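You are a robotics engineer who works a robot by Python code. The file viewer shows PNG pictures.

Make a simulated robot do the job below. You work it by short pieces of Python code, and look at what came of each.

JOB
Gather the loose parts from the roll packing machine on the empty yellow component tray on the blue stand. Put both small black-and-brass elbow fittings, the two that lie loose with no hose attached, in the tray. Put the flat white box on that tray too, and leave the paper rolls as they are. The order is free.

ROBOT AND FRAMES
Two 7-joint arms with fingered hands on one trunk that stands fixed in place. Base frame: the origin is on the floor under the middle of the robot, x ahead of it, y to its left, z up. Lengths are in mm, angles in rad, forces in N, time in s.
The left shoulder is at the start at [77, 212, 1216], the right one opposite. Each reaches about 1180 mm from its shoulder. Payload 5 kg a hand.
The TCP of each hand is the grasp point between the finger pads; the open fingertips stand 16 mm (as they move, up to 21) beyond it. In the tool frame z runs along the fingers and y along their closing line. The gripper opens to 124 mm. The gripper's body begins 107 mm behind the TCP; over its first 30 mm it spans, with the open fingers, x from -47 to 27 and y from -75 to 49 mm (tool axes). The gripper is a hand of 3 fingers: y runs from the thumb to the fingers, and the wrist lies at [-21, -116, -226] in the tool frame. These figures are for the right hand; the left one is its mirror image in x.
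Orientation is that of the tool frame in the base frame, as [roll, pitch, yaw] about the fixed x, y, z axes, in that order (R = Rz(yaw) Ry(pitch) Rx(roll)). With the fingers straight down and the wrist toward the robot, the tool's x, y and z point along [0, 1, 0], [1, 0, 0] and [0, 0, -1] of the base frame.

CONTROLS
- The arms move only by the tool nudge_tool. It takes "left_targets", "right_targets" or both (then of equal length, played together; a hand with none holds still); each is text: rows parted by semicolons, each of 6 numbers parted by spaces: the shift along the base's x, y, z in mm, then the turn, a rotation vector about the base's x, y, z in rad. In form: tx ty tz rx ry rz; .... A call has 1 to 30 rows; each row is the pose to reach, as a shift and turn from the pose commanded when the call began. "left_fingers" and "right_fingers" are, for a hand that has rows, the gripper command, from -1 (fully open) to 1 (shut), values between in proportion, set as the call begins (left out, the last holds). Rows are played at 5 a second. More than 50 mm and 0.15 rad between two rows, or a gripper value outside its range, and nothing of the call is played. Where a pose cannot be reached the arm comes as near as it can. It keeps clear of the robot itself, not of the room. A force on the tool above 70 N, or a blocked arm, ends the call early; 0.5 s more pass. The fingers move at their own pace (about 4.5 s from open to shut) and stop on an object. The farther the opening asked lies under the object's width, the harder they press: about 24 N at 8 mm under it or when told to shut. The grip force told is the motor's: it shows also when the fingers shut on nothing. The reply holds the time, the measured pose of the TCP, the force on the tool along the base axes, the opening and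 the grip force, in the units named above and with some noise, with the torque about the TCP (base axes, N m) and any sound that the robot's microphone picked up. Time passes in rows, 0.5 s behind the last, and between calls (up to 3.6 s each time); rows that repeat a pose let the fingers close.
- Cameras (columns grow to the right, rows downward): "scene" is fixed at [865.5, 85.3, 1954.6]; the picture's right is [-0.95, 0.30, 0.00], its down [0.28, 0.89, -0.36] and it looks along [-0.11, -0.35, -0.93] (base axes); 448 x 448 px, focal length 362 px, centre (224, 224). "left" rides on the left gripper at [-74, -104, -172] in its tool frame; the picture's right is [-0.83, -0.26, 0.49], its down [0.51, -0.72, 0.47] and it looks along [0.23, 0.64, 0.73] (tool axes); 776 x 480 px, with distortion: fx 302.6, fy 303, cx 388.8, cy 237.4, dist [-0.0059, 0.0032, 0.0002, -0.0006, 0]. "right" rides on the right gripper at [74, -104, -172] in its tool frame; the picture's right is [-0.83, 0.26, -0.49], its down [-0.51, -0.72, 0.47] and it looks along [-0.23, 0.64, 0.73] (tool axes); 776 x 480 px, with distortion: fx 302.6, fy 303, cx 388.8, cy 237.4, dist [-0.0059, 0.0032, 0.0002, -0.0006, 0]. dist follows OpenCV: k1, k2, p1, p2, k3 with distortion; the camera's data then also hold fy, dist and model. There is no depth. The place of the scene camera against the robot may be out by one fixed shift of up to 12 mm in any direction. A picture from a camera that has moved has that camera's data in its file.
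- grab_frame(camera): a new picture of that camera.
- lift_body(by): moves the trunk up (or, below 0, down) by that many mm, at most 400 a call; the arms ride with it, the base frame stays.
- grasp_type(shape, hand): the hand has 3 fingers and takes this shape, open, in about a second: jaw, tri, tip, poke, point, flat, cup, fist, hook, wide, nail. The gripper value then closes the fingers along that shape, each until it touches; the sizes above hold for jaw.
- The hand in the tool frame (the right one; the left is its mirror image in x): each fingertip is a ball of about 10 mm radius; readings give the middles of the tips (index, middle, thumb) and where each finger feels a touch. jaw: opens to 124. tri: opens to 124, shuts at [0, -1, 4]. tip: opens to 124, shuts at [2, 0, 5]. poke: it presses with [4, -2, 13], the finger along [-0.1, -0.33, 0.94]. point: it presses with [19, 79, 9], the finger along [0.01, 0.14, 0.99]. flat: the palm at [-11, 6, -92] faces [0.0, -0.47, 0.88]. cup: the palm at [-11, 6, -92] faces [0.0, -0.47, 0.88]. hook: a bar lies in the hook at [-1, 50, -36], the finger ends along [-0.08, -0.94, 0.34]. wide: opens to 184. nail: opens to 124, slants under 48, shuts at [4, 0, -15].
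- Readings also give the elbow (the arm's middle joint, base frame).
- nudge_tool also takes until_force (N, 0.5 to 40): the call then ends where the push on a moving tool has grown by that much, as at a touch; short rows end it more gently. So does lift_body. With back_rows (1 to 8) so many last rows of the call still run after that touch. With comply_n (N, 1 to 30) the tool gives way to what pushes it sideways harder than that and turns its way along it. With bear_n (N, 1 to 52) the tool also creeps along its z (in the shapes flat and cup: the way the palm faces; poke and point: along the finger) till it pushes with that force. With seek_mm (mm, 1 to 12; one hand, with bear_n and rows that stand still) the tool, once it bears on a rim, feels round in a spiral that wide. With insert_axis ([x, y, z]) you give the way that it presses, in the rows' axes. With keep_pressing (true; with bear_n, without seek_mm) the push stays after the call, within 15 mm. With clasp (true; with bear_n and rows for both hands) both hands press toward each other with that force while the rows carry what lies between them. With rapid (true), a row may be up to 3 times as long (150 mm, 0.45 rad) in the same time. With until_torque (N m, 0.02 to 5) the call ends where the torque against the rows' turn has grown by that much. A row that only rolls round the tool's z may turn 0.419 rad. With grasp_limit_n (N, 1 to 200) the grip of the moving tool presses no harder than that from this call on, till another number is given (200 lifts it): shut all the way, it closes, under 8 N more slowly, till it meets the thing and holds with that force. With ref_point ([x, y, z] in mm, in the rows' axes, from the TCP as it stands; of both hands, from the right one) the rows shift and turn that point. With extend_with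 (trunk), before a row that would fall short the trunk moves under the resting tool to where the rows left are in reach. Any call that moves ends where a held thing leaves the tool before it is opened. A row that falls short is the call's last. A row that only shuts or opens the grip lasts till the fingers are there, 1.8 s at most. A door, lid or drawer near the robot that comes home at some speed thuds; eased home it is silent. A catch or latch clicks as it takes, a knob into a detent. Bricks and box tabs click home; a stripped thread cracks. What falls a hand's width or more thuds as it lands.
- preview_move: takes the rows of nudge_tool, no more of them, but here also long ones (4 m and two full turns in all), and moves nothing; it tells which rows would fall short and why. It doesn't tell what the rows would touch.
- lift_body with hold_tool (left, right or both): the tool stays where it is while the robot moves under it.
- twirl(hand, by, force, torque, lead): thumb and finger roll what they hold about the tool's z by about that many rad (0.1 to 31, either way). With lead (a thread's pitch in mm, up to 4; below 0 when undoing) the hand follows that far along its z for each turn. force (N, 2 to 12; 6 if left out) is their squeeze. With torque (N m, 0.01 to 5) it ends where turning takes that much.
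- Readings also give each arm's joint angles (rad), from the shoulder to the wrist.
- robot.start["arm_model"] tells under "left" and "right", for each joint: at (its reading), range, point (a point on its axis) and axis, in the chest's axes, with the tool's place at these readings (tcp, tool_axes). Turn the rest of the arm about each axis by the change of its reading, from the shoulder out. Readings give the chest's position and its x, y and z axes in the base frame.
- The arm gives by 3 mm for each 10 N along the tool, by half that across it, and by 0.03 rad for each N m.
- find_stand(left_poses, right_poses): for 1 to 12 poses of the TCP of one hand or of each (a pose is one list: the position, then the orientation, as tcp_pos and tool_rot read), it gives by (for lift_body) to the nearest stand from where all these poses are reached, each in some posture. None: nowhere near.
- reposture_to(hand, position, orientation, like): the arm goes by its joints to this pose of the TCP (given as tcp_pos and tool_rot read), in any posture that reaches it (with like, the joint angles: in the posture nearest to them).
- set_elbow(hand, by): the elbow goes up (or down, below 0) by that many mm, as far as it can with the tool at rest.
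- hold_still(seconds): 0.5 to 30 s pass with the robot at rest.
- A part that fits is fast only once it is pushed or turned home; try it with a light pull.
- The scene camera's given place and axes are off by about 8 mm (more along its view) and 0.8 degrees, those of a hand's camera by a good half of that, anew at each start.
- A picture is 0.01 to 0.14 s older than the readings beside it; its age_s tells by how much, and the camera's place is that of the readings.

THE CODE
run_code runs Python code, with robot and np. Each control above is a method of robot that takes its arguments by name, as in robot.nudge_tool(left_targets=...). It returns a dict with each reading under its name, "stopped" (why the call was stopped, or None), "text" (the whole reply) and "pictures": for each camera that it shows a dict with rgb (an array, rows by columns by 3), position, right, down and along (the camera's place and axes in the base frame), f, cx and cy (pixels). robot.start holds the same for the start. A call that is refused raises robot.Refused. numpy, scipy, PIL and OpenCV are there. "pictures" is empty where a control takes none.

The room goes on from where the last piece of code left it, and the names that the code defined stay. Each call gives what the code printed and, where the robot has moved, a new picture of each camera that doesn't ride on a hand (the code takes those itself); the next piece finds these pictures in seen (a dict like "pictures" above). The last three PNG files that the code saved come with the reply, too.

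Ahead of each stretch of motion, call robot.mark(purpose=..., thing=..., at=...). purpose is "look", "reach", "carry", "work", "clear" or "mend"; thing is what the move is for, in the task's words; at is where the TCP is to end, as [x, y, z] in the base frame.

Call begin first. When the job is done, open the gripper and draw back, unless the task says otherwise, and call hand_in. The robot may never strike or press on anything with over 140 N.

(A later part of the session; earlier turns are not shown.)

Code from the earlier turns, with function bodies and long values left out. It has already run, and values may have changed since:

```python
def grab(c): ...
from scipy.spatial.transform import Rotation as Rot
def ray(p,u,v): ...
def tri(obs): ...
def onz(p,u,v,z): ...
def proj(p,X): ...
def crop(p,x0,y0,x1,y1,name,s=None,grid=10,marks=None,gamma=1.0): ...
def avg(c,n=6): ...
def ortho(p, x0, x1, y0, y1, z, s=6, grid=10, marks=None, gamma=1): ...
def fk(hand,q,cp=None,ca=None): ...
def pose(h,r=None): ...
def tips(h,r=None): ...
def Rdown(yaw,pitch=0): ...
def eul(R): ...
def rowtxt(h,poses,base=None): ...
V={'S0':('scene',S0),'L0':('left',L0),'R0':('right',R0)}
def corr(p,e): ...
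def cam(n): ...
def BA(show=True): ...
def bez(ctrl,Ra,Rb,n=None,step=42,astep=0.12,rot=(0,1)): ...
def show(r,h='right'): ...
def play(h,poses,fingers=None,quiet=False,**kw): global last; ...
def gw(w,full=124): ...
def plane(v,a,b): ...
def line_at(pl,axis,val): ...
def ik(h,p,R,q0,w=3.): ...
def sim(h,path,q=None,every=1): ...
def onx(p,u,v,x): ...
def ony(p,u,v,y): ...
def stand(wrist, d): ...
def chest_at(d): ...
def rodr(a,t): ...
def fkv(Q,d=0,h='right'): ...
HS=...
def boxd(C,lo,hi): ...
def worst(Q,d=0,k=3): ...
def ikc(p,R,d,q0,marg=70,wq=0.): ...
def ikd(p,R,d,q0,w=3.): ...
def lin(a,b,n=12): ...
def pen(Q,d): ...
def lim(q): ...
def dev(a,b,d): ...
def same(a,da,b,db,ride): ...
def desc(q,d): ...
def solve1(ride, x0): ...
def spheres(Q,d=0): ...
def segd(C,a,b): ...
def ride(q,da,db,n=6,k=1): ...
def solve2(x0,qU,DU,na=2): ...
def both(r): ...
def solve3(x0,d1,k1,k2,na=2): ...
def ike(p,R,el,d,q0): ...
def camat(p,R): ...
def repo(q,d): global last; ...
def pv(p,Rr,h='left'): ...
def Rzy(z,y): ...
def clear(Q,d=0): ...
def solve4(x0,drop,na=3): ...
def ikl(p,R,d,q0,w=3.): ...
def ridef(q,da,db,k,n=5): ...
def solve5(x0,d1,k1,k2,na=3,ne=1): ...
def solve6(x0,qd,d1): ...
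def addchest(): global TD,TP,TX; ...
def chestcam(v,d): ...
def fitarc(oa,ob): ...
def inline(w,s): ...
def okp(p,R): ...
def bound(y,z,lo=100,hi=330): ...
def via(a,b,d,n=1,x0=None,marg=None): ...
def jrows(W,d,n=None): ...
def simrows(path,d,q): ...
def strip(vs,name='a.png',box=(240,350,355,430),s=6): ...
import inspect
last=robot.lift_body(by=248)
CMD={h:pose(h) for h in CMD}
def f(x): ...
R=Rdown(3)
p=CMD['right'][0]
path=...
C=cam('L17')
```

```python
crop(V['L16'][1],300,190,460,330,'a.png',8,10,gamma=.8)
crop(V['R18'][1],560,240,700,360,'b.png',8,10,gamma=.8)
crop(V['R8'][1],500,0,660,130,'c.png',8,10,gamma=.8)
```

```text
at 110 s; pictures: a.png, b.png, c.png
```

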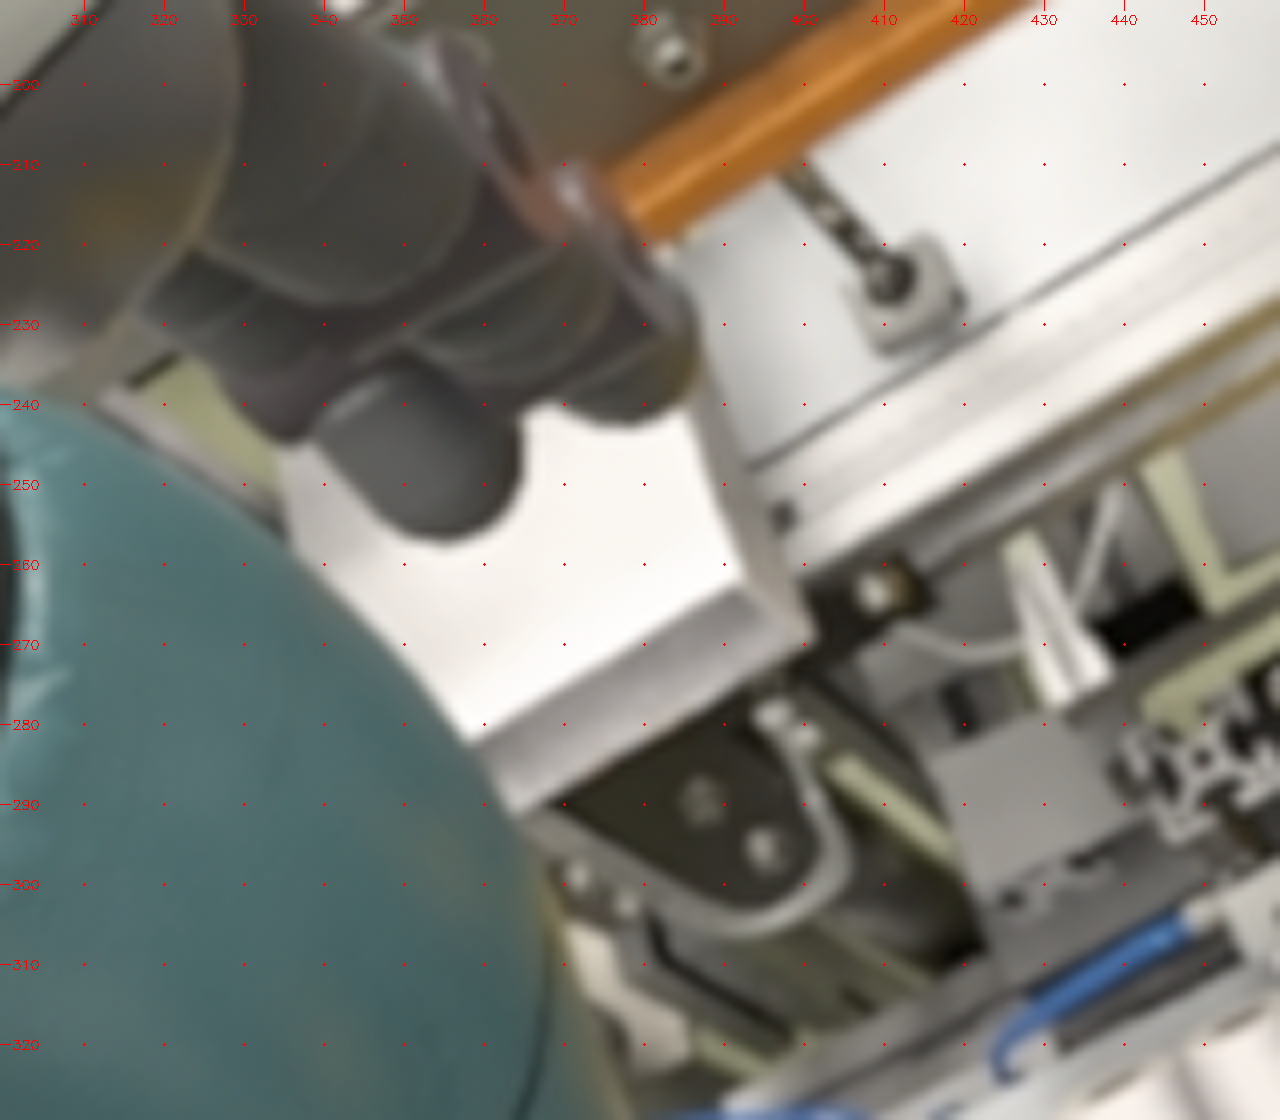

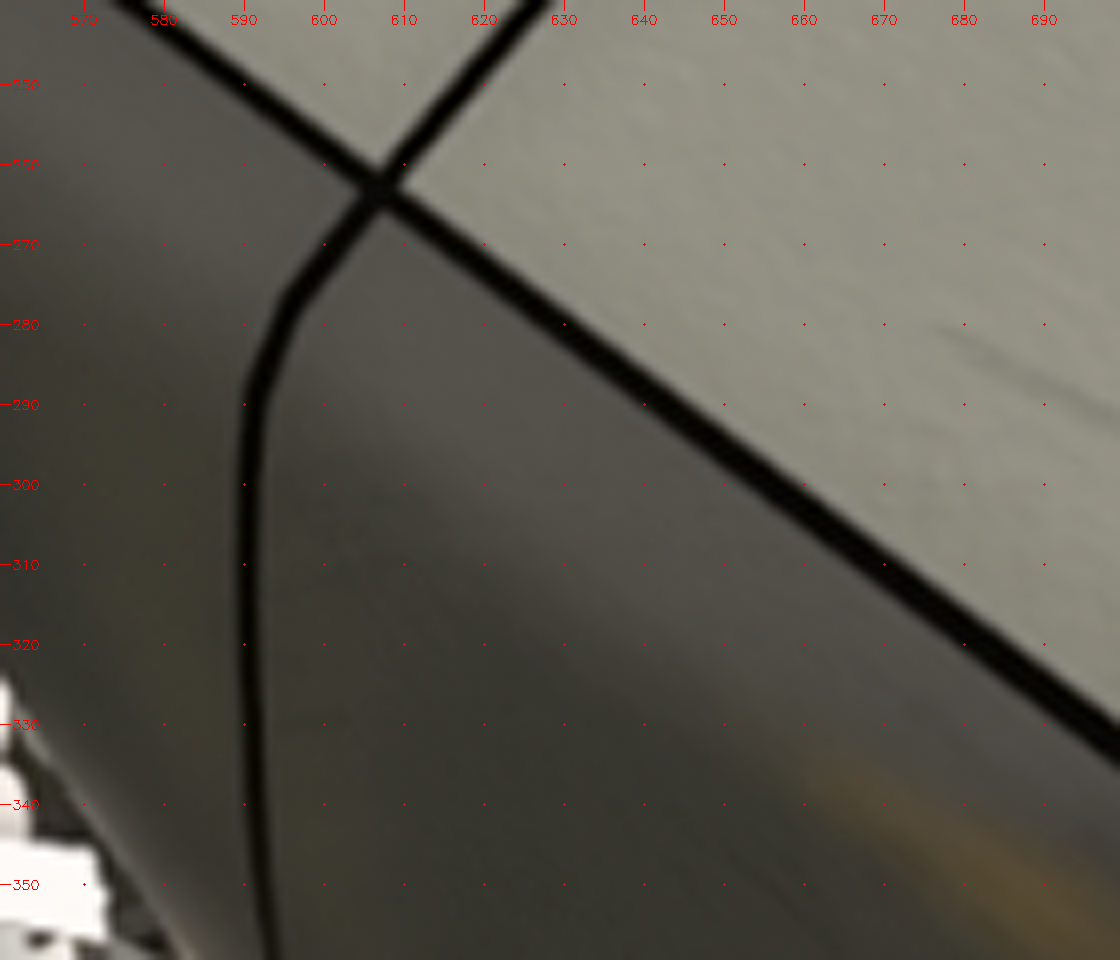

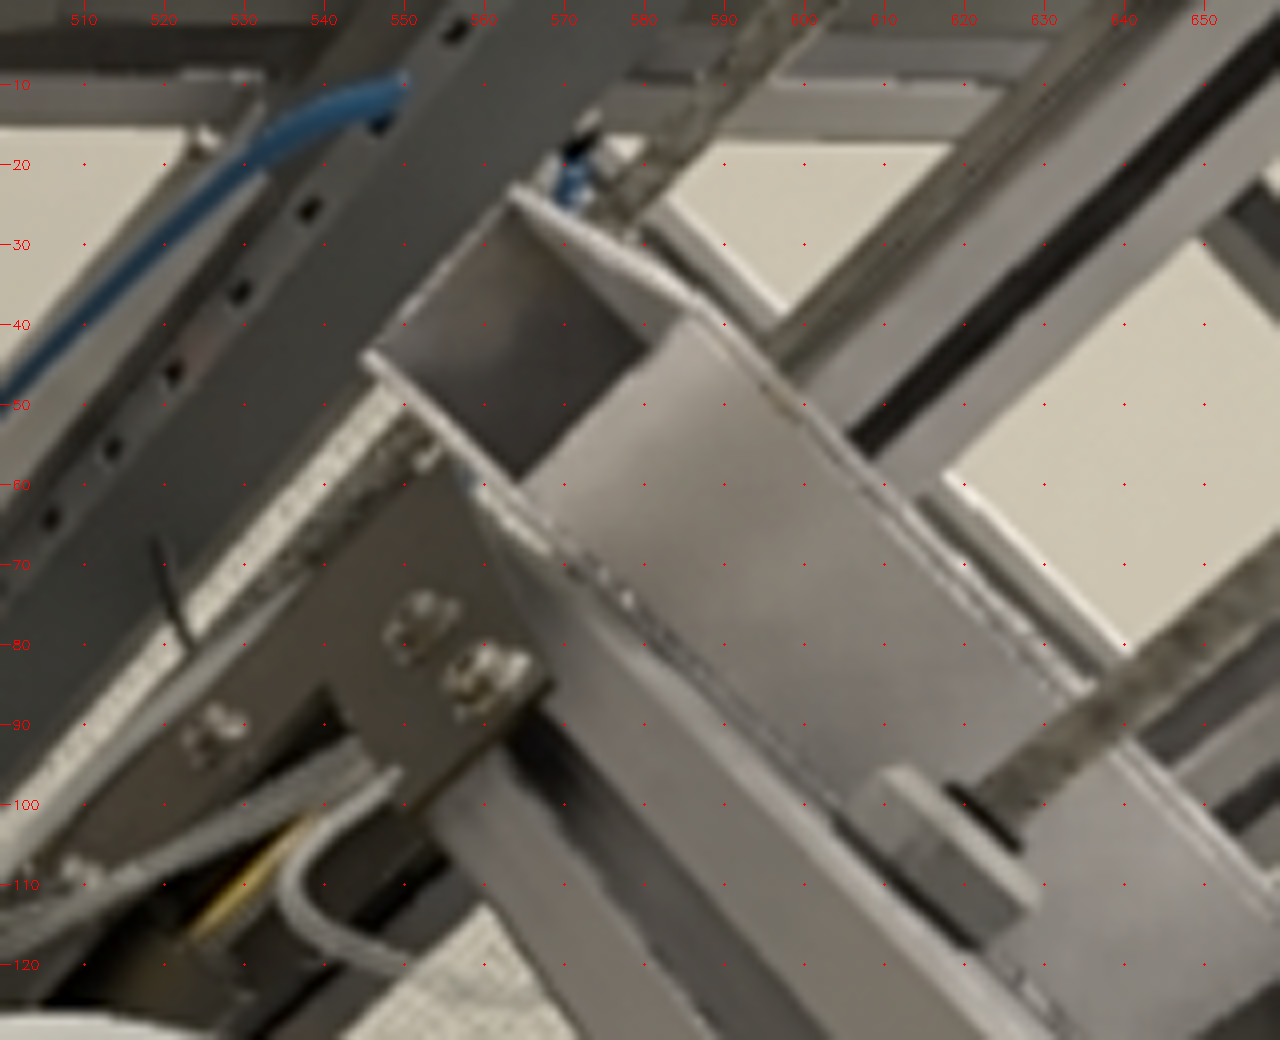

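```python
V['S34']=('scene',avg('scene',10))
crop(V['S34'][1],40,190,380,448,'a.png',4,20)
crop(V['L17'][1],0,0,776,480,'b.png',2,50,gamma=.9)
crop(V['R18'][1],0,0,776,480,'c.png',2,50,gamma=.9)
```

```text
at 110 s; pictures: a.png, b.png, c.png
```

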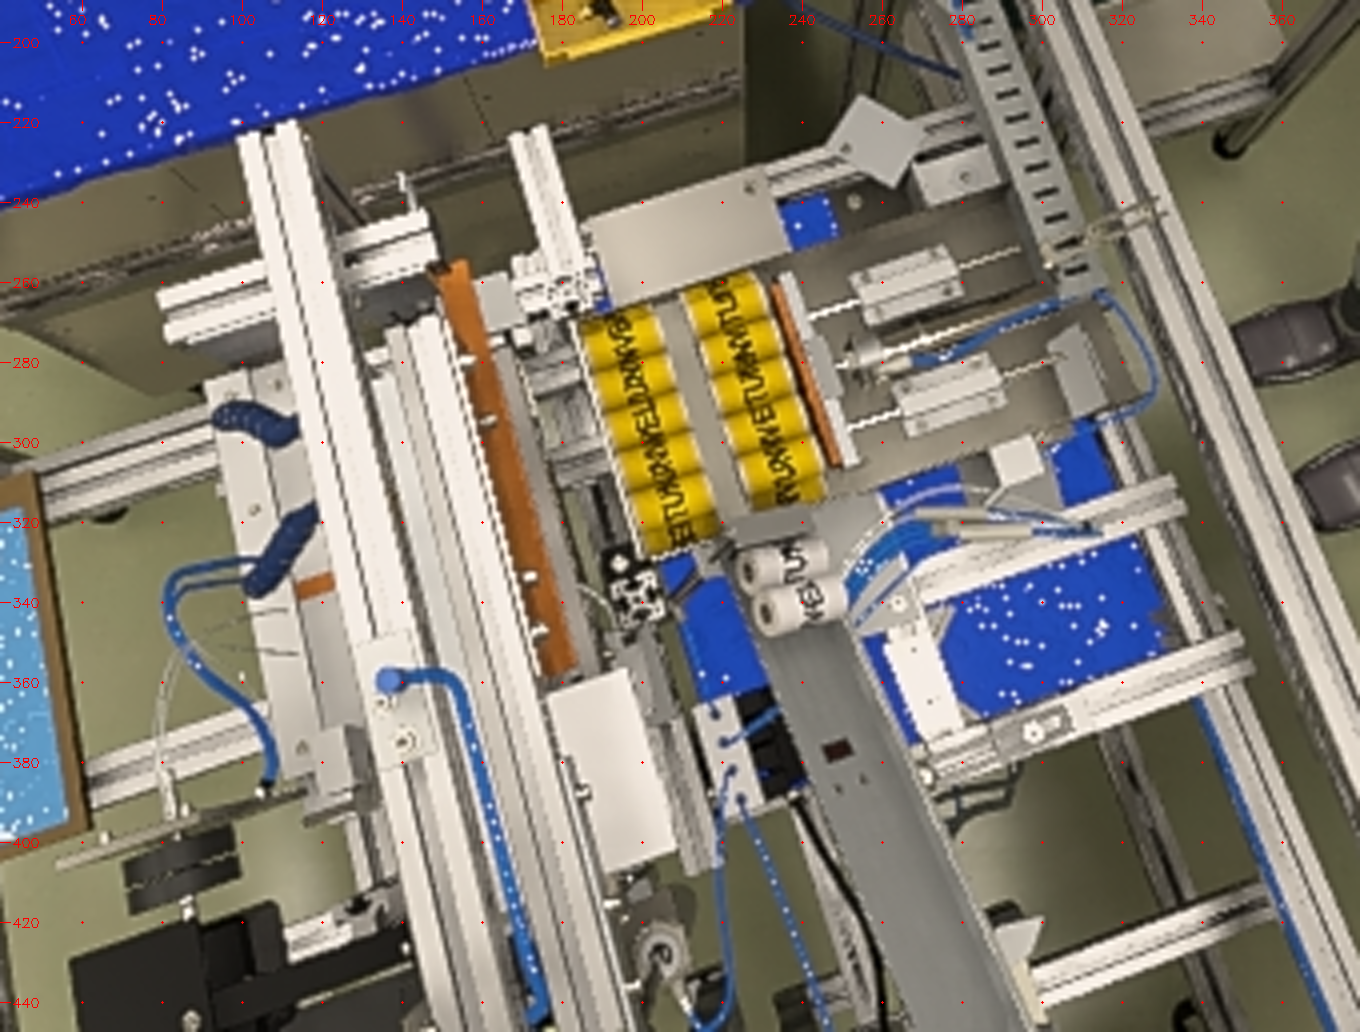

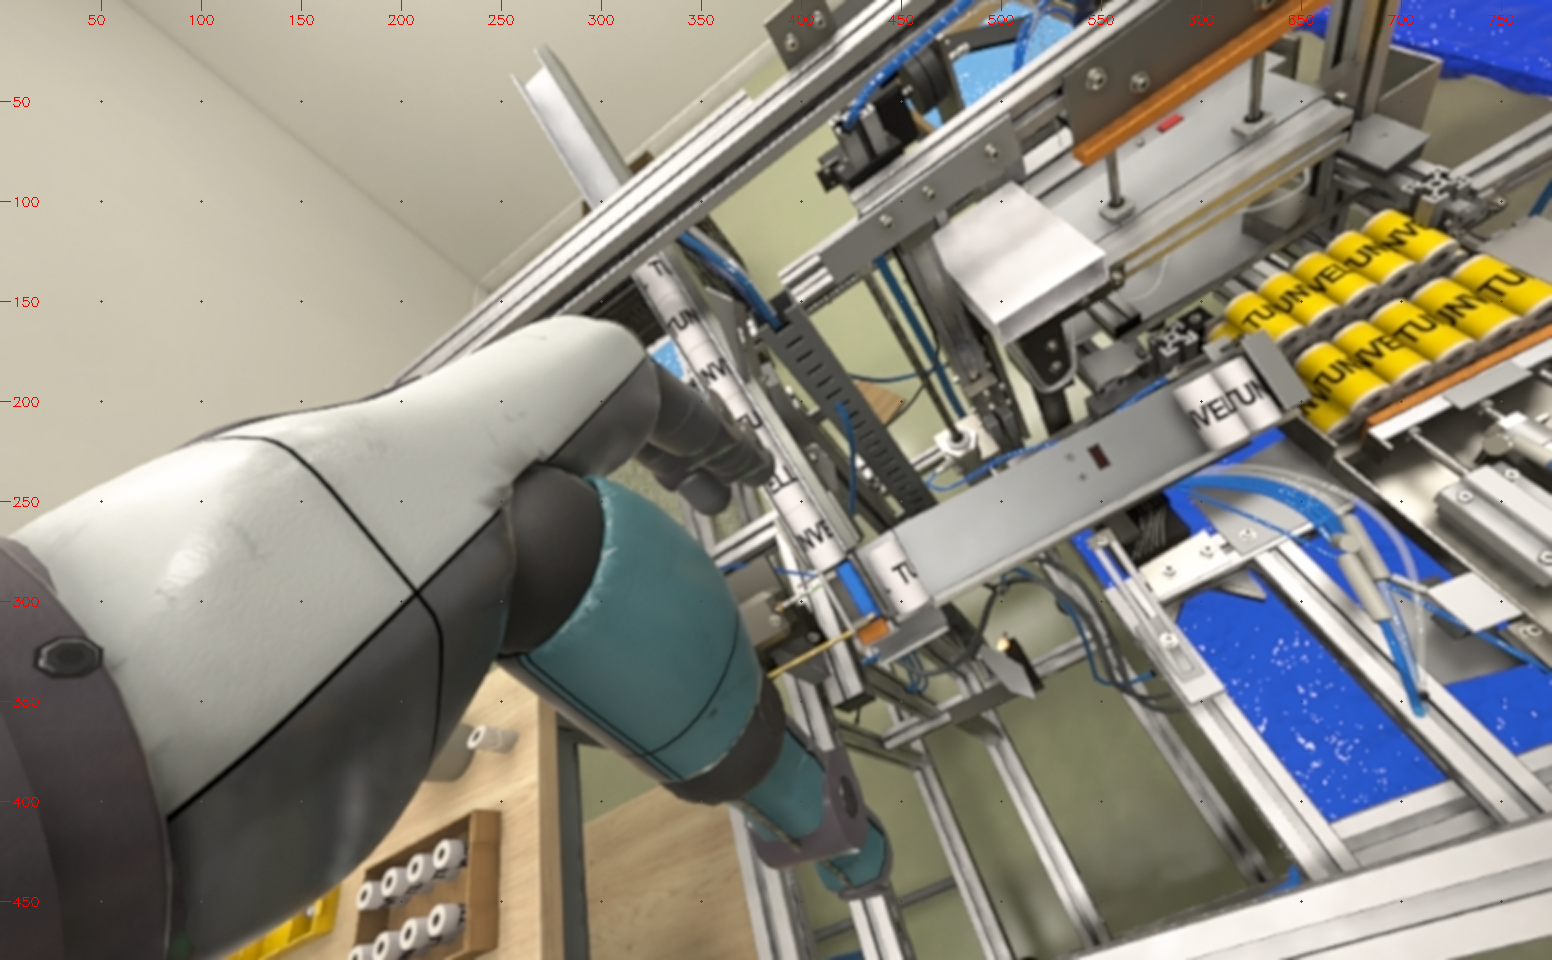

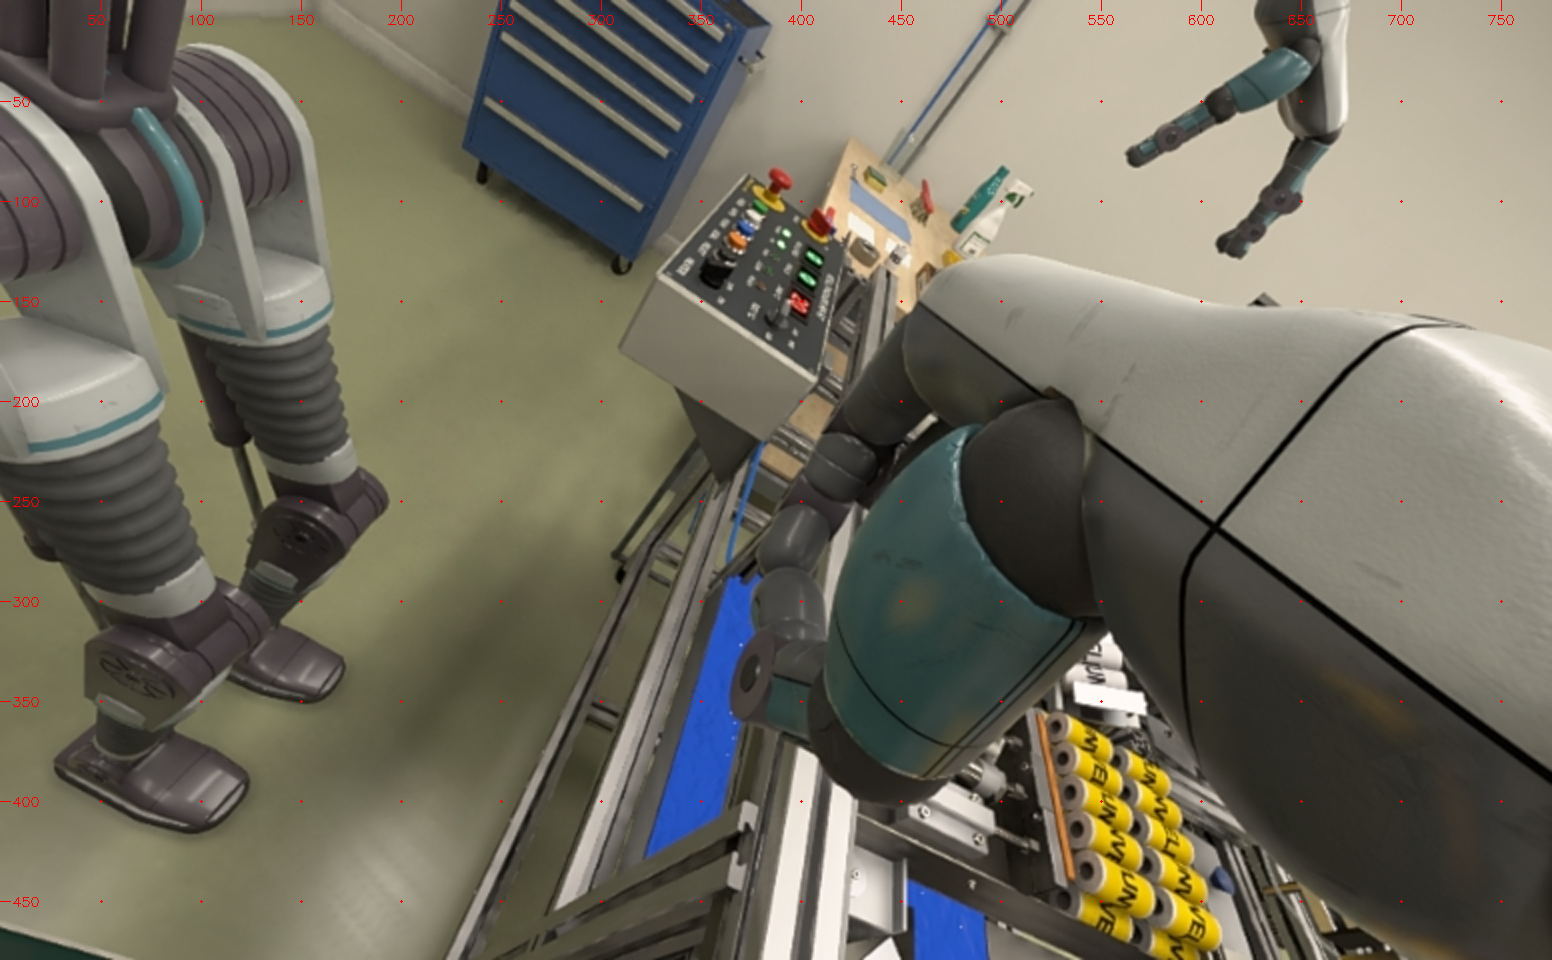

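```python
C8=cam('R8');C17=cam('L17');C16=cam('L16');CS=cam('S0')
print('NL top',tri([(C8,564,23),(C17,498,161),(C16,358,282),(CS,208.7,402)]))
print('NR top',tri([(C8,587,37),(C17,552,126),(C16,392,262),(CS,196,356.3)]))
print('NL bot',tri([(C8,544.5,44),(C17,502,172),(C16,364,291)]))
print('NR bot',tri([(C8,565,65),(C17,554,140),(C16,401.5,269.5)]))
for uv in [(575,27),(580,26),(596,44),(600,47),(604,50),(607,56),(612,62),(617,59),(640,0),(660,0)]:
    print(uv,np.round(ony(C8,*uv,160)),np.round(ony(C8,*uv,200)))
# post in L17
for uv in [(466,117),(472,133),(451,128),(480,190),(490,180)]:
    print(uv,[np.round(onx(C17,*uv,x)) for x in (970,990)])
print('plate',[np.round(onx(C17,*uv,970)) for uv in [(503,86),(466,108),(450,120),(504,56),(417,139)]])
print('orange',tri([(C17,543,82.5),(C16,381,219.5),(CS,184,356.5)]))
print('bolt',tri([(C17,495,75),(CS,185.5,387.5)]),tri([(C17,463.5,95),(CS,193,415.5)]))
crop(V['R8'][1],480,0,776,200,'a.png',5,10,gamma=.8)
```

```text
NL top (array([ 937.1,  143. , 1057.4]), [6.9, 7.6, 19.6, 10.0])
NR top (array([ 934. ,   52.8, 1063. ]), [0.4, 1.5, 1.0, 1.0])
NL bot (array([ 935.8,  141.7, 1029.2]), [6.0, 9.1, 11.2])
NR bot (array([ 936.2,   52.5, 1030.7]), [2.9, 1.2, 2.0])
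(575, 27) [ 954.  160. 1068.] [ 968.  200. 1071.]
(580, 26) [ 958.  160. 1073.] [ 973.  200. 1075.]
(596, 44) [ 994.  160. 1071.] [1011.  200. 1074.]
(600, 47) [1002.  160. 1072.] [1020.  200. 1074.]
(604, 50) [1010.  160. 1072.] [1028.  200. 1075.]
(607, 56) [1020.  160. 1070.] [1039.  200. 1073.]
(612, 62) [1032.  160. 1070.] [1052.  200. 1072.]
(617, 59) [1034.  160. 1075.] [1054.  200. 1078.]
(640, 0) [ 995.  160. 1129.] [1012.  200. 1136.]
(660, 0) [1014.  160. 1142.] [1033.  200. 1150.]
(466, 117) [array([ 970.,  165., 1150.]), array([ 990.,  161., 1134.])]
(472, 133) [array([ 970.,  166., 1115.]), array([ 990.,  162., 1098.])]
(451, 128) [array([ 970.,  193., 1148.]), array([ 990.,  190., 1133.])]
(480, 190) [array([970., 193., 979.]), array([990., 190., 955.])]
(490, 180) [array([970., 168., 989.]), array([990., 164., 966.])]
plate [array([ 970.,   99., 1158.]), array([ 970.,  160., 1164.]), array([ 970.,  189., 1162.]), array([ 970.,   87., 1200.]), array([ 970.,  247., 1168.])]
orange (array([ 961.1,   38.3, 1123.7]), [5.7, 13.2, 11.0])
bolt (array([ 961.1,  106.9, 1188.2]), [2.0, 2.0]) (array([ 960.5,  157.2, 1191.7]), [1.7, 1.7])
at 110 s; pictures: a.png
```

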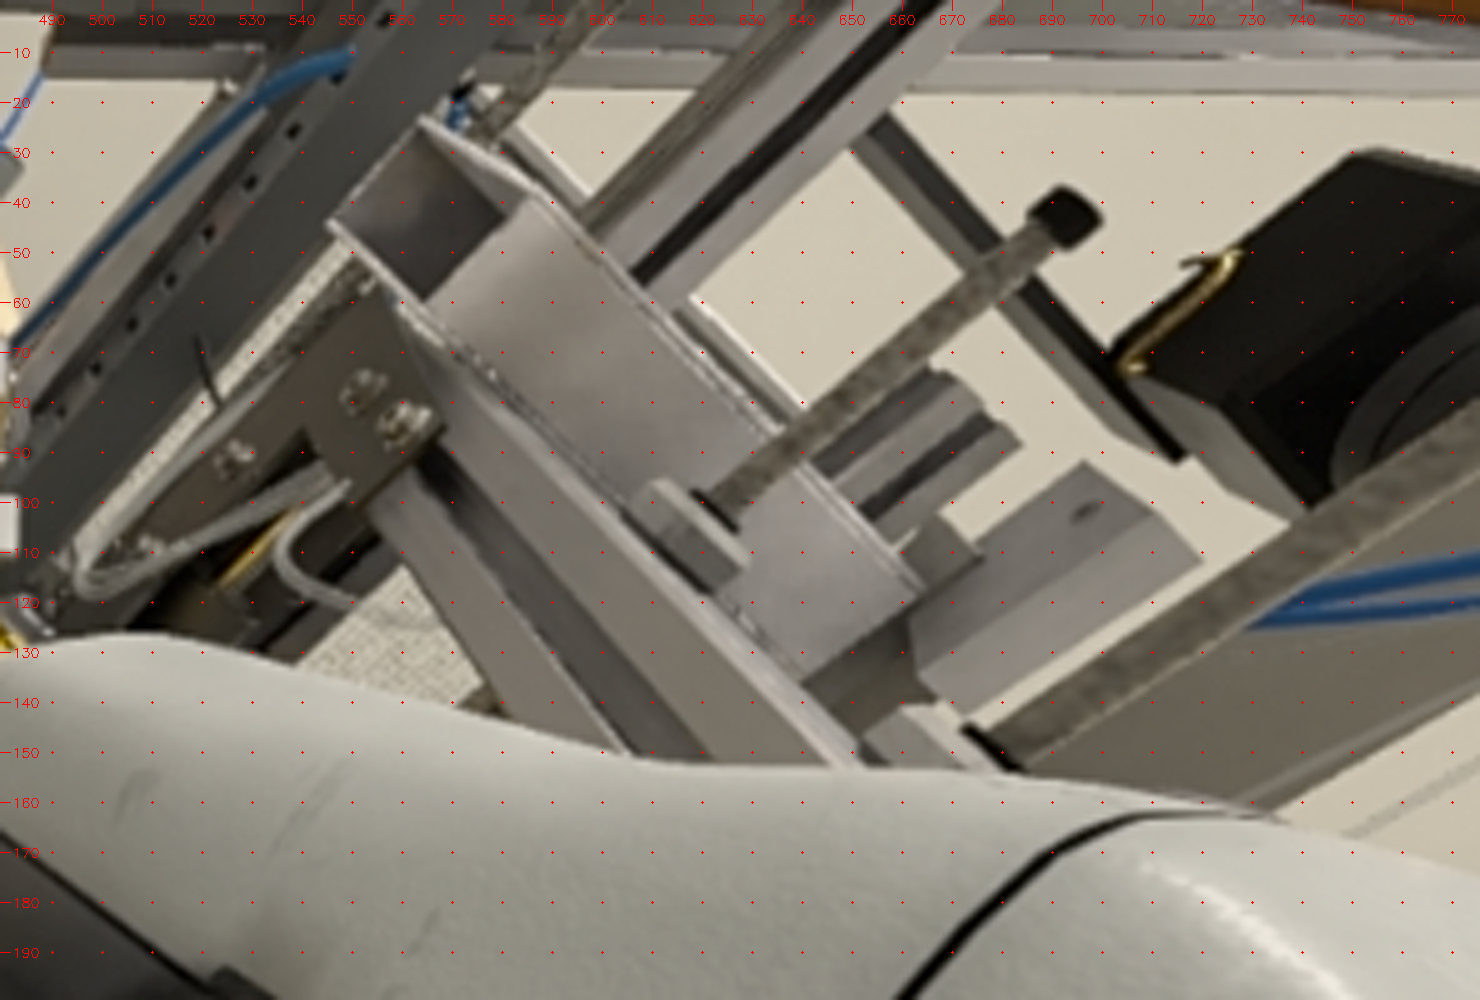

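```python
q=np.array(last['right_joint angles']);d=1224.5-last['chest position'][2]
RB=Rdown(90,35);p0,R0_=CMD['right']
pathA=bez([p0,[790,-590,1100],[760,-250,1170],[770,90,1170],[875,102.5,1105]],R0_,RB,step=47,rot=(0.03,0.92))
QQ=simrows(pathA,d,q)
for a in QQ[::3]: print('   ',desc(a,d),worst(a,d,2))
print(robot.preview_move(right_targets=rowtxt('right',pathA,CMD['right']))['text'])
G=np.array([953,102.5,1054.]);qG,e=ikd(G,RB,d,QQ[-1]);print(desc(qG,d),e)
RT=Rot.from_euler('x',-7.3,degrees=True).as_matrix()@RB
pathC=bez([[800,100,1080],[700,60,1130],[690,-300,1150],[735,-560,1120],[735,-560,900]],RB,RT,step=47)
Q2=simrows(pathC,d,qG)
for a in Q2[::3]: print('   ',desc(a,d),worst(a,d,2))
```

```text
21 rows -> [ 1.58  0.35 -1.47  1.29  1.42 -0.72 -0.85] tcp [ 875.  102. 1105.] z [ 0.57 -0.   -0.82] el [ 469. -345. 1305.] wr [ 763.  -13. 1302.] ['tray/h8@0:73', 'gantry/h5@20:75', 'hoses/h8@20:75', 'gantry2/h7@20:76']
    [ 1.34  1.05 -1.44  1.03  1.59 -0.65 -0.13] tcp [ 799. -631.  924.] z [-0.  0. -1.] el [ 262. -610. 1273.] wr [ 685. -658. 1150.] ['tray/h8@0:73', 'duct/h10@0:99']
    [ 1.43  1.15 -1.43  1.32  1.49 -0.71 -0.12] tcp [ 791. -559. 1019.] z [ 0.08 -0.06 -1.  ] el [ 232. -634. 1309.] wr [ 668. -597. 1238.] ['duct/h10@0:132', 'tray/h9@0:166']
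    [ 1.5   1.15 -1.42  1.57  1.39 -0.74 -0.14] tcp [ 783. -441. 1083.] z [ 0.18 -0.11 -0.98] el [ 234. -635. 1324.] wr [ 653. -494. 1296.] ['duct/h5@0:132', 'gantry/h6@0:168']
    [ 1.55  1.07 -1.42  1.71  1.31 -0.77 -0.19] tcp [ 779. -311. 1121.] z [ 0.3  -0.12 -0.95] el [ 271. -614. 1328.] wr [ 647. -381. 1327.] ['gantry/h7@0:127', 'duct/h5@0:160']
    [ 1.58  0.91 -1.43  1.76  1.27 -0.78 -0.28] tcp [ 782. -177. 1142.] z [ 0.41 -0.11 -0.91] el [ 331. -568. 1329.] wr [ 653. -264. 1343.] ['gantry/h7@0:136', 'hoses/h8@0:171']
    [ 1.61  0.7  -1.46  1.69  1.28 -0.77 -0.46] tcp [ 796.  -42. 1147.] z [ 0.51 -0.06 -0.86] el [ 400. -493. 1329.] wr [ 675. -146. 1345.] ['hoses/h8@0:119', 'gantry/h7@0:137']
    [ 1.6   0.44 -1.48  1.44  1.37 -0.74 -0.76] tcp [ 841.   82. 1125.] z [ 0.57 -0.   -0.82] el [ 458. -383. 1317.] wr [ 729.  -33. 1322.] ['hoses/h8@0:96', 'gantry/h9@0:106']
every row is in reach
right fingertips at the last pose, as now bent (base frame): [[864.0, 133.0, 1116.0], [853.0, 98.0, 1159.0], [864.0, 70.0, 1118.0]]
[ 1.5   0.19 -1.38  0.9   1.57 -0.72 -1.21] tcp [ 953.  102. 1054.] z [ 0.57 -0.   -0.82] el [ 479. -267. 1271.] wr [ 841.  -13. 1251.] 0.06414268876796579
20 rows -> [ 1.07  1.15 -1.18  1.22  2.12 -0.84 -2.14] tcp [ 735. -560.  900.] z [ 0.57 -0.1  -0.81] el [ 201. -635. 1243.] wr [ 623. -650. 1110.] ['tray/h8@19:39', 'duct/h3@17:40', 'hoses/h8@0:56', 'toprail/h10@19:74']
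    [ 1.45  0.47 -1.36  1.59  1.15 -0.81 -0.63] tcp [ 788.   93. 1086.] z [ 0.57 -0.   -0.82] el [ 440. -396. 1256.] wr [ 676.  -22. 1283.] ['hoses/h8@0:56', 'machine/h8@0:126']
    [ 1.46  0.7  -1.34  1.82  1.2  -0.85 -0.64] tcp [ 737.   -8. 1114.] z [ 0.57 -0.02 -0.82] el [ 390. -492. 1274.] wr [ 625. -119. 1313.] ['hoses/h8@0:83', 'machine/h8@0:153']
    [ 1.44  0.94 -1.3   1.89  1.39 -0.83 -0.85] tcp [ 718. -139. 1123.] z [ 0.57 -0.03 -0.82] el [ 313. -577. 1291.] wr [ 606. -246. 1325.] ['hoses/h6@0:126', 'machine/h8@0:162']
    [ 1.39  1.13 -1.25  1.85  1.63 -0.83 -1.17] tcp [ 713. -272. 1117.] z [ 0.57 -0.05 -0.82] el [ 239. -630. 1304.] wr [ 602. -375. 1321.] ['duct/h5@0:141', 'machine/h8@0:155']
    [ 1.32  1.24 -1.21  1.69  1.85 -0.86 -1.53] tcp [ 718. -403. 1090.] z [ 0.57 -0.07 -0.82] el [ 190. -653. 1307.] wr [ 606. -501. 1296.] ['duct/h8@0:103', 'machine/h8@0:147']
    [ 1.21  1.24 -1.19  1.45  2.02 -0.89 -1.88] tcp [ 729. -516. 1022.] z [ 0.57 -0.09 -0.81] el [ 180. -655. 1291.] wr [ 617. -610. 1230.] ['duct/h3@0:62', 'toprail/h10@0:130']
    [ 1.09  1.16 -1.18  1.24  2.12 -0.85 -2.12] tcp [ 735. -560.  915.] z [ 0.57 -0.1  -0.81] el [ 198. -638. 1249.] wr [ 623. -650. 1125.] ['duct/h3@0:43', 'tray/h8@0:54']
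at 110 s; pictures: scene
```

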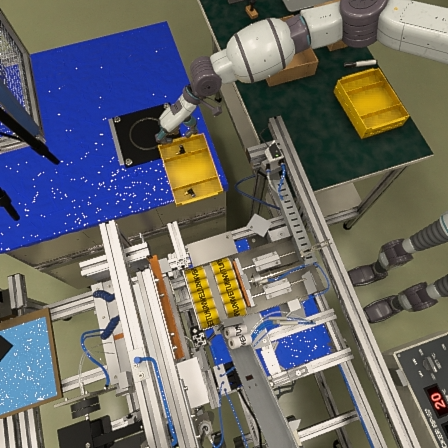

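```python
robot.mark(purpose='reach',thing='flat white box',at=[953,102,1054])
last=robot.grasp_type(shape='jaw',hand='right')
play('right',pathA,fingers=-1)
V['R35']=('right',avg('right',8));C=cam('R35')
bx=[(934,53,1063),(934,152,1063),(934,53,1034),(934,152,1034),(1083,53,1063),(1083,152,1063)]
crop(V['R35'][1],200,100,560,480,'a.png',3,20,marks=proj(C,bx),gamma=.8)
V['S35']=('scene',avg('scene',8));crop(V['S35'][1],150,300,300,440,'b.png',7,10)
```

```text
t 115.7 stopped None
   right_tcp_pos: [876.0, 101.5, 1108.5]
   right_tool_rot: [-3.14, 0.609, -3.141]
   right_ft_force: [1.0, 0.0, 0.3]
   right_ft_torque: [0.02, 0.01, 0.04]
   right_gripper_width: 116.3
   right_finger_force: 0.0
   right_shape: jaw
   right_fingertips: [[8.9, 71.0, 4.5], [-15.7, 72.5, 5.7], [-0.6, -72.3, 2.9]]
   right_joint angles: [1.602, 0.358, -1.496, 1.288, 1.438, -0.71, -0.852]
   right_elbow: [469.6, -345.5, 1313.0]
   right joints allow a turn about the tool's z of: [4.014, -2.443]
   chest position: [-6.5, -0.2, 1374.1]
at 120 s; pictures: scene, a.png, b.png
```

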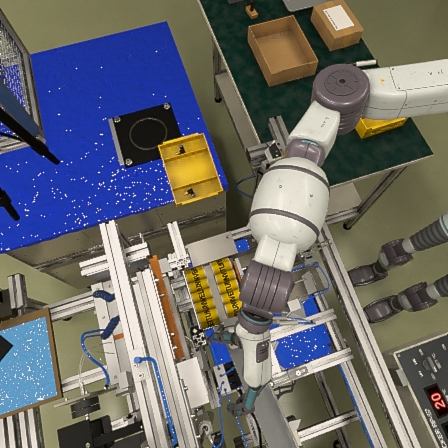

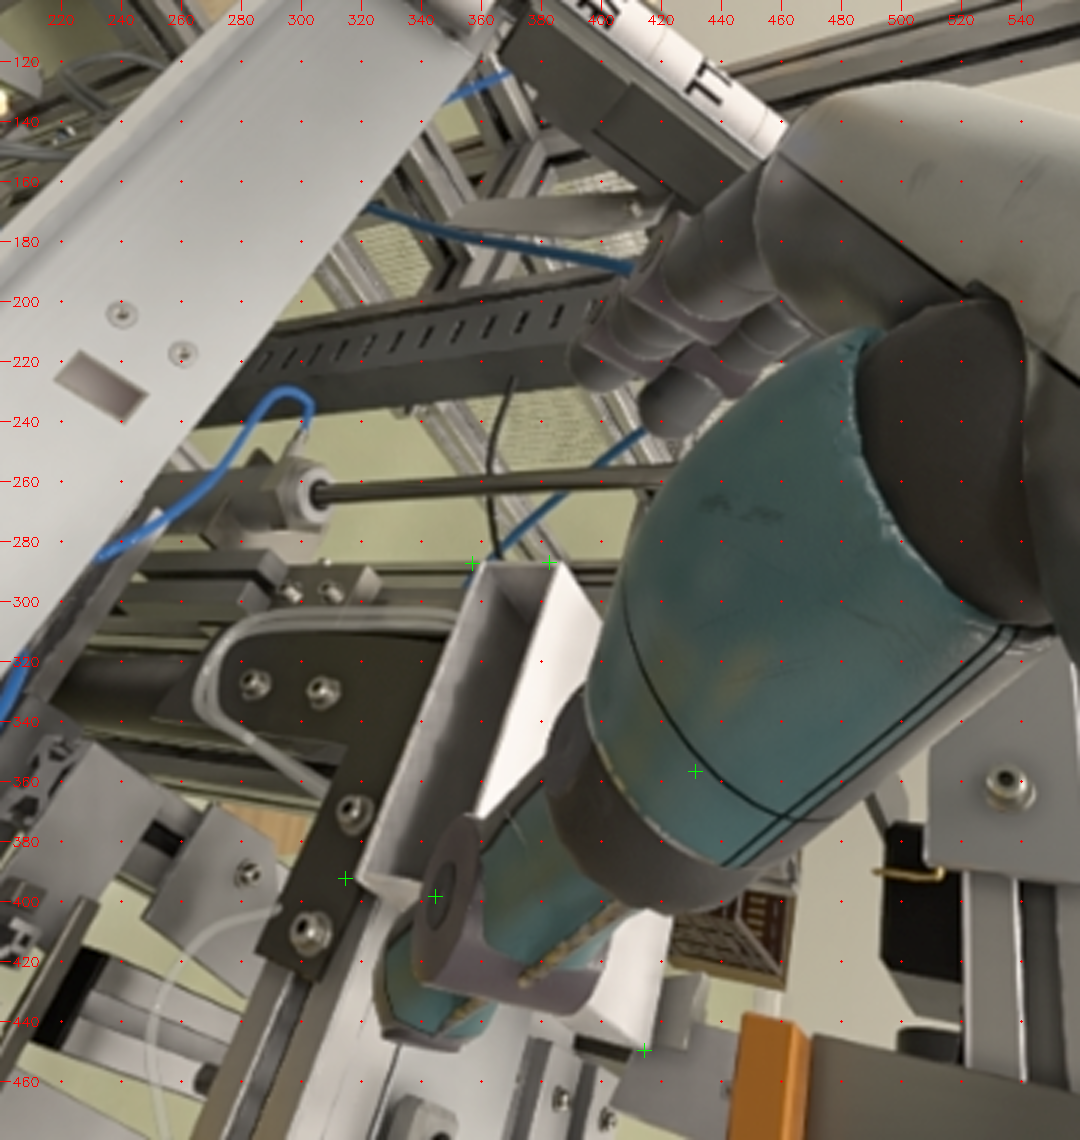

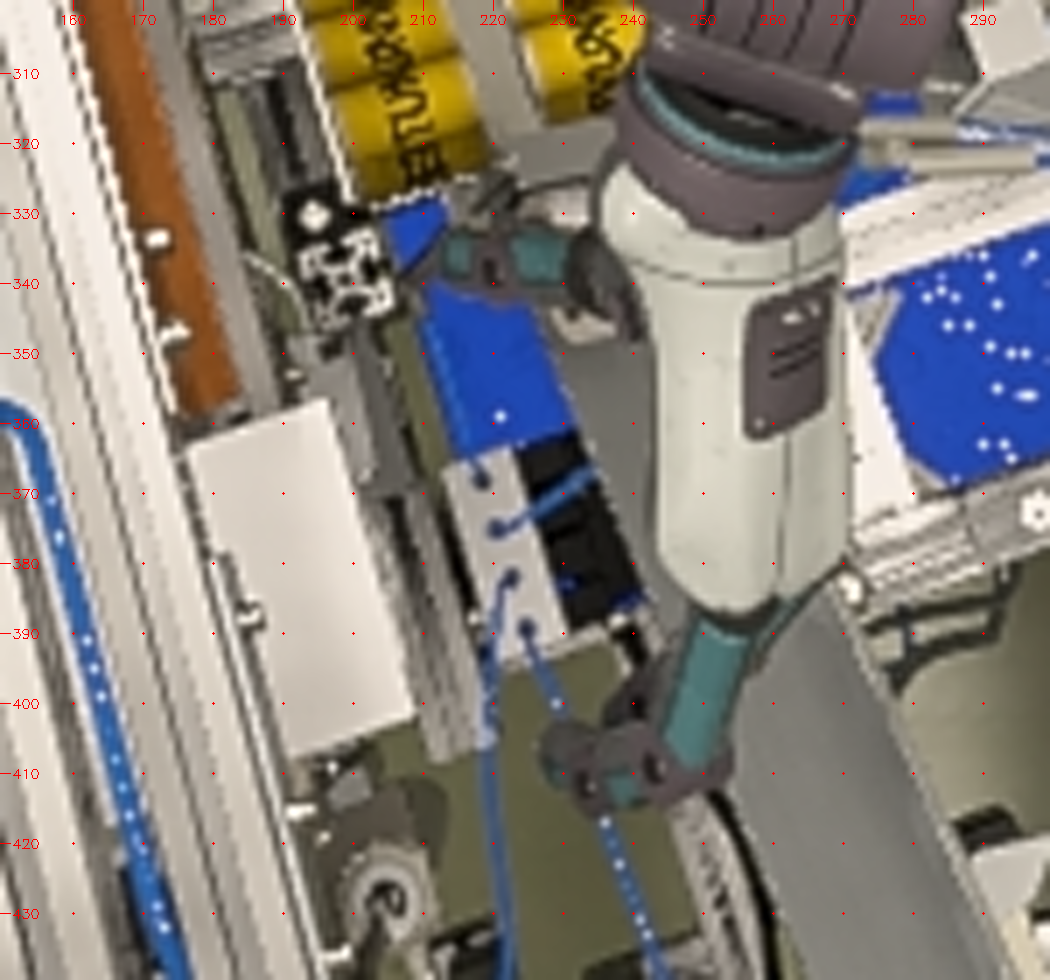

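```python
CS=cam('S35')
print('NL top',tri([(C,386,287),(C17,498,161),(CS,208.8,402)]))
print('NL bot',tri([(C,361,287),(C17,502,172)]))
print('NR bot',tri([(C,318,392),(C17,554,140),(C16,401.5,269.5)]))
print('FR top',tri([(C,413,447),(C17,505,90),(C8,664,116)]))
print('orange',[tri([(C,u,v),(CS,184,356.5)]) for u,v in [(448,438),(464,439)]],tri([(C,448,438),(C17,543,82.5)]))
print('plate corner',tri([(C,508,387),(C17,503,87)]),'bolt',tri([(C,534,360),(C17,495,75),(CS,185.5,387.5)]))
p,R=pose('right');tp=np.array(last['right_fingertips'])@R.T+p;print(tp.round())
crop(V['S35'][1],150,300,300,440,'b.png',7,10,marks=proj(CS,tp))
crop(V['R35'][1],280,260,480,480,'a.png',5,10,gamma=.8,marks=proj(C,tp))
```

```text
NL top (array([ 933.4,  152.2, 1065.5]), [1.3, 1.6, 0.4])
NL bot (array([ 931.8,  152.1, 1037.9]), [1.9, 1.9])
NR bot (array([ 934.3,   53.5, 1033.1]), [2.9, 1.4, 2.5])
FR top (array([1083.8,   54.5, 1061.3]), [0.7, 0.6, 0.1])
orange [(array([ 952.6,   47. , 1137.1]), [0.4, 0.4]), (array([ 951.5,   47.8, 1147.7]), [0.1, 0.1])] (array([ 953.9,   47.6, 1135.6]), [1.4, 1.4])
plate corner (array([ 970.5,   95.2, 1164.1]), [8.0, 8.0]) bolt (array([ 960.9,  107. , 1188.6]), [0.2, 2.0, 2.0])
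[[ 871.  172. 1100.]
 [ 892.  174. 1113.]
 [ 878.   29. 1107.]]
at 120 s; pictures: b.png, a.png
```

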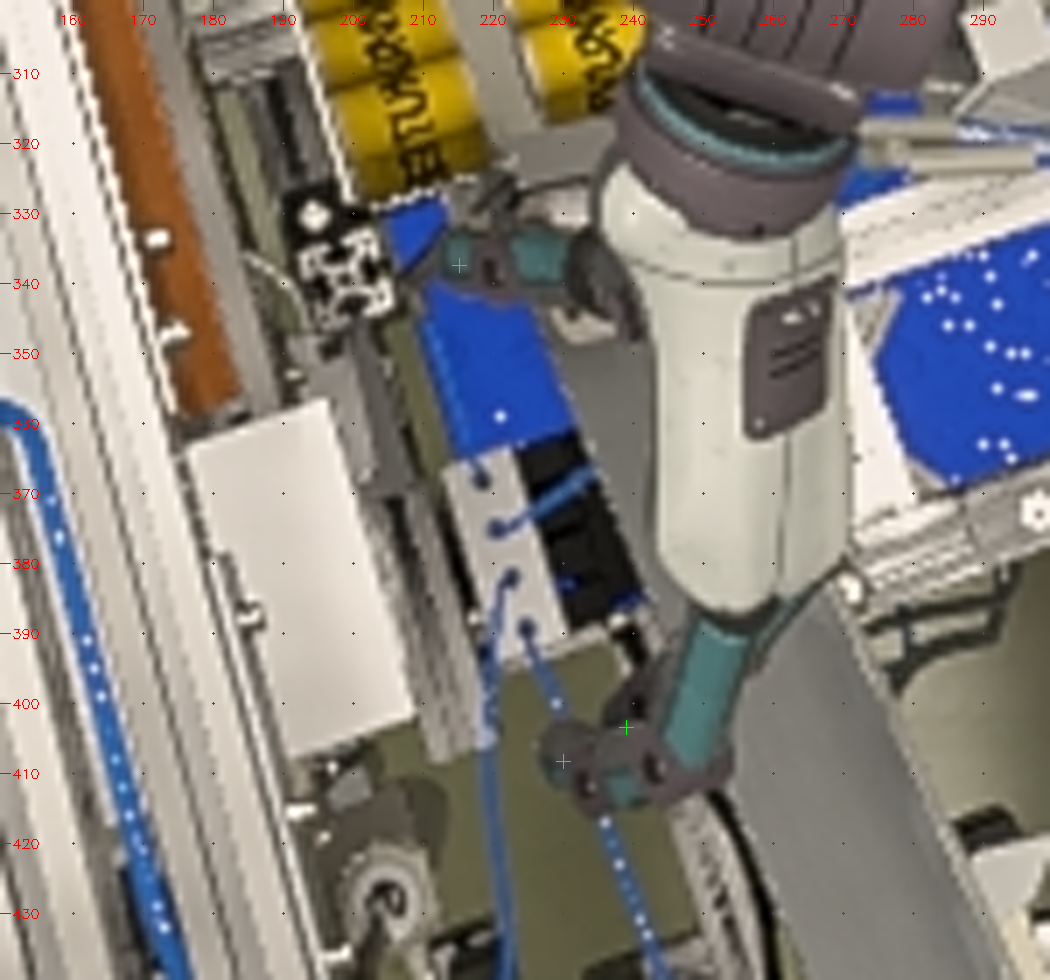

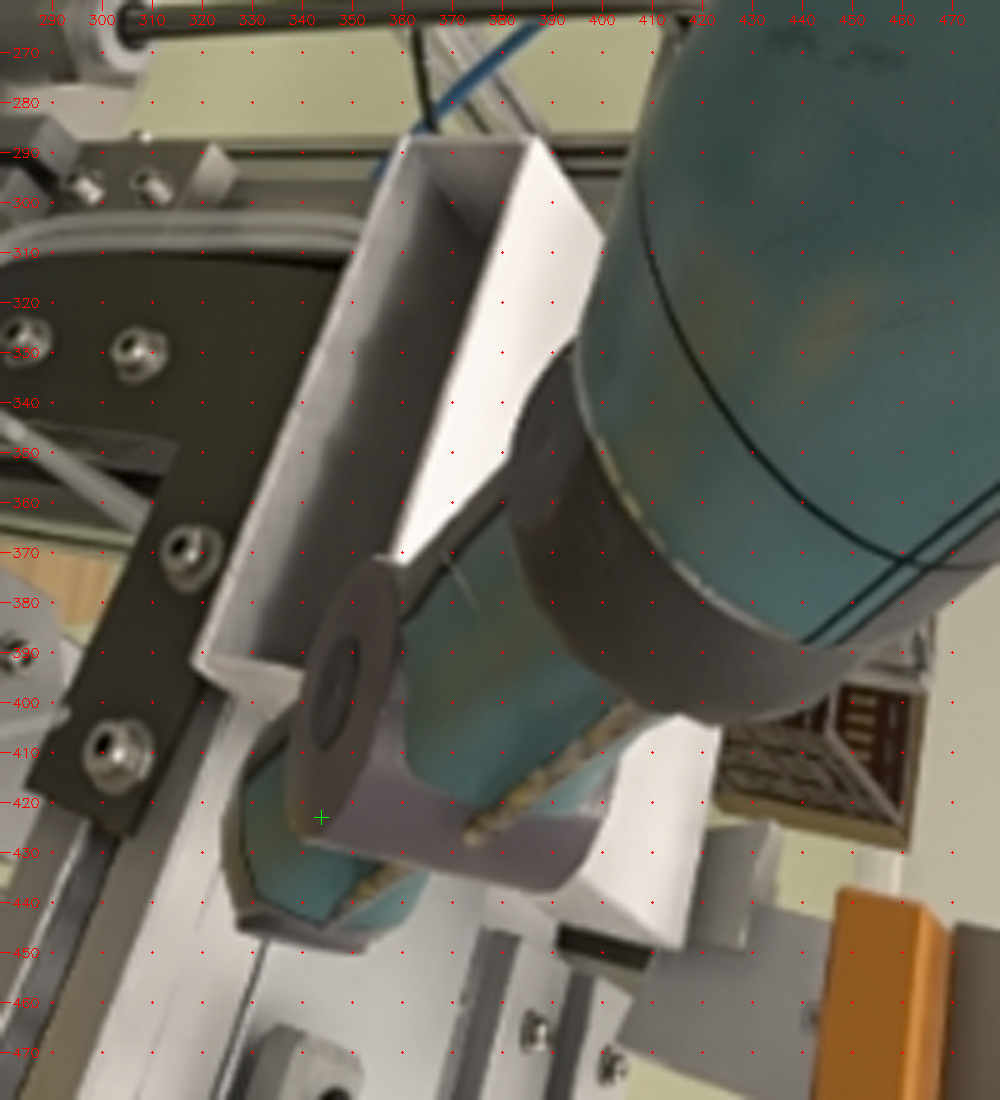

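```python
X,e=tri([(C17,557,101),(C16,411,224)]);print('rod',X,e)
if np.hypot(X[0]-962,X[1]-30)>28:
    p0=CMD['right'][0]
    path=bez([p0,[915,102.6,1075],[957,102.6,1055]],RB,RB,step=20)
    play('right',path)
    V['R36']=('right',avg('right',8));C=cam('R36');V['S36']=('scene',avg('scene',8))
    p,R=pose('right');tp=np.array(last['right_fingertips'])@R.T+p;print(tp.round())
    bx=[(933.5,53,1064),(933.5,152.3,1064),(933.5,53,1035),(933.5,152.3,1035),(1083,53,1064),(1083,152,1064)]
    crop(V['R36'][1],280,180,500,480,'a.png',4,20,marks=proj(C,bx),gamma=.7)
    crop(V['S36'][1],150,300,300,440,'b.png',7,10)
```

```text
rod [1000.5    4.  1040.1] [0.7, 0.7]
t 123.9 stopped None
   right_tcp_pos: [956.8, 102.4, 1055.4]
   right_tool_rot: [-3.14, 0.609, -3.141]
   right_ft_force: [-0.2, -0.9, -0.5]
   right_ft_torque: [0.03, -0.01, -0.01]
   right_gripper_width: 116.3
   right_finger_force: 0.0
   right_shape: jaw
   right_fingertips: [[8.9, 71.0, 4.5], [-15.7, 72.5, 5.7], [-0.6, -72.3, 2.9]]
   right_joint angles: [1.527, 0.185, -1.414, 0.88, 1.616, -0.71, -1.23]
   right_elbow: [479.4, -265.0, 1277.3]
   right joints allow a turn about the tool's z of: [0.349, -0.698]
   chest position: [-6.1, -0.1, 1373.9]
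[[ 952.  173. 1047.]
 [ 973.  175. 1060.]
 [ 959.   30. 1053.]]
at 128 s; pictures: scene, a.png, b.png
```

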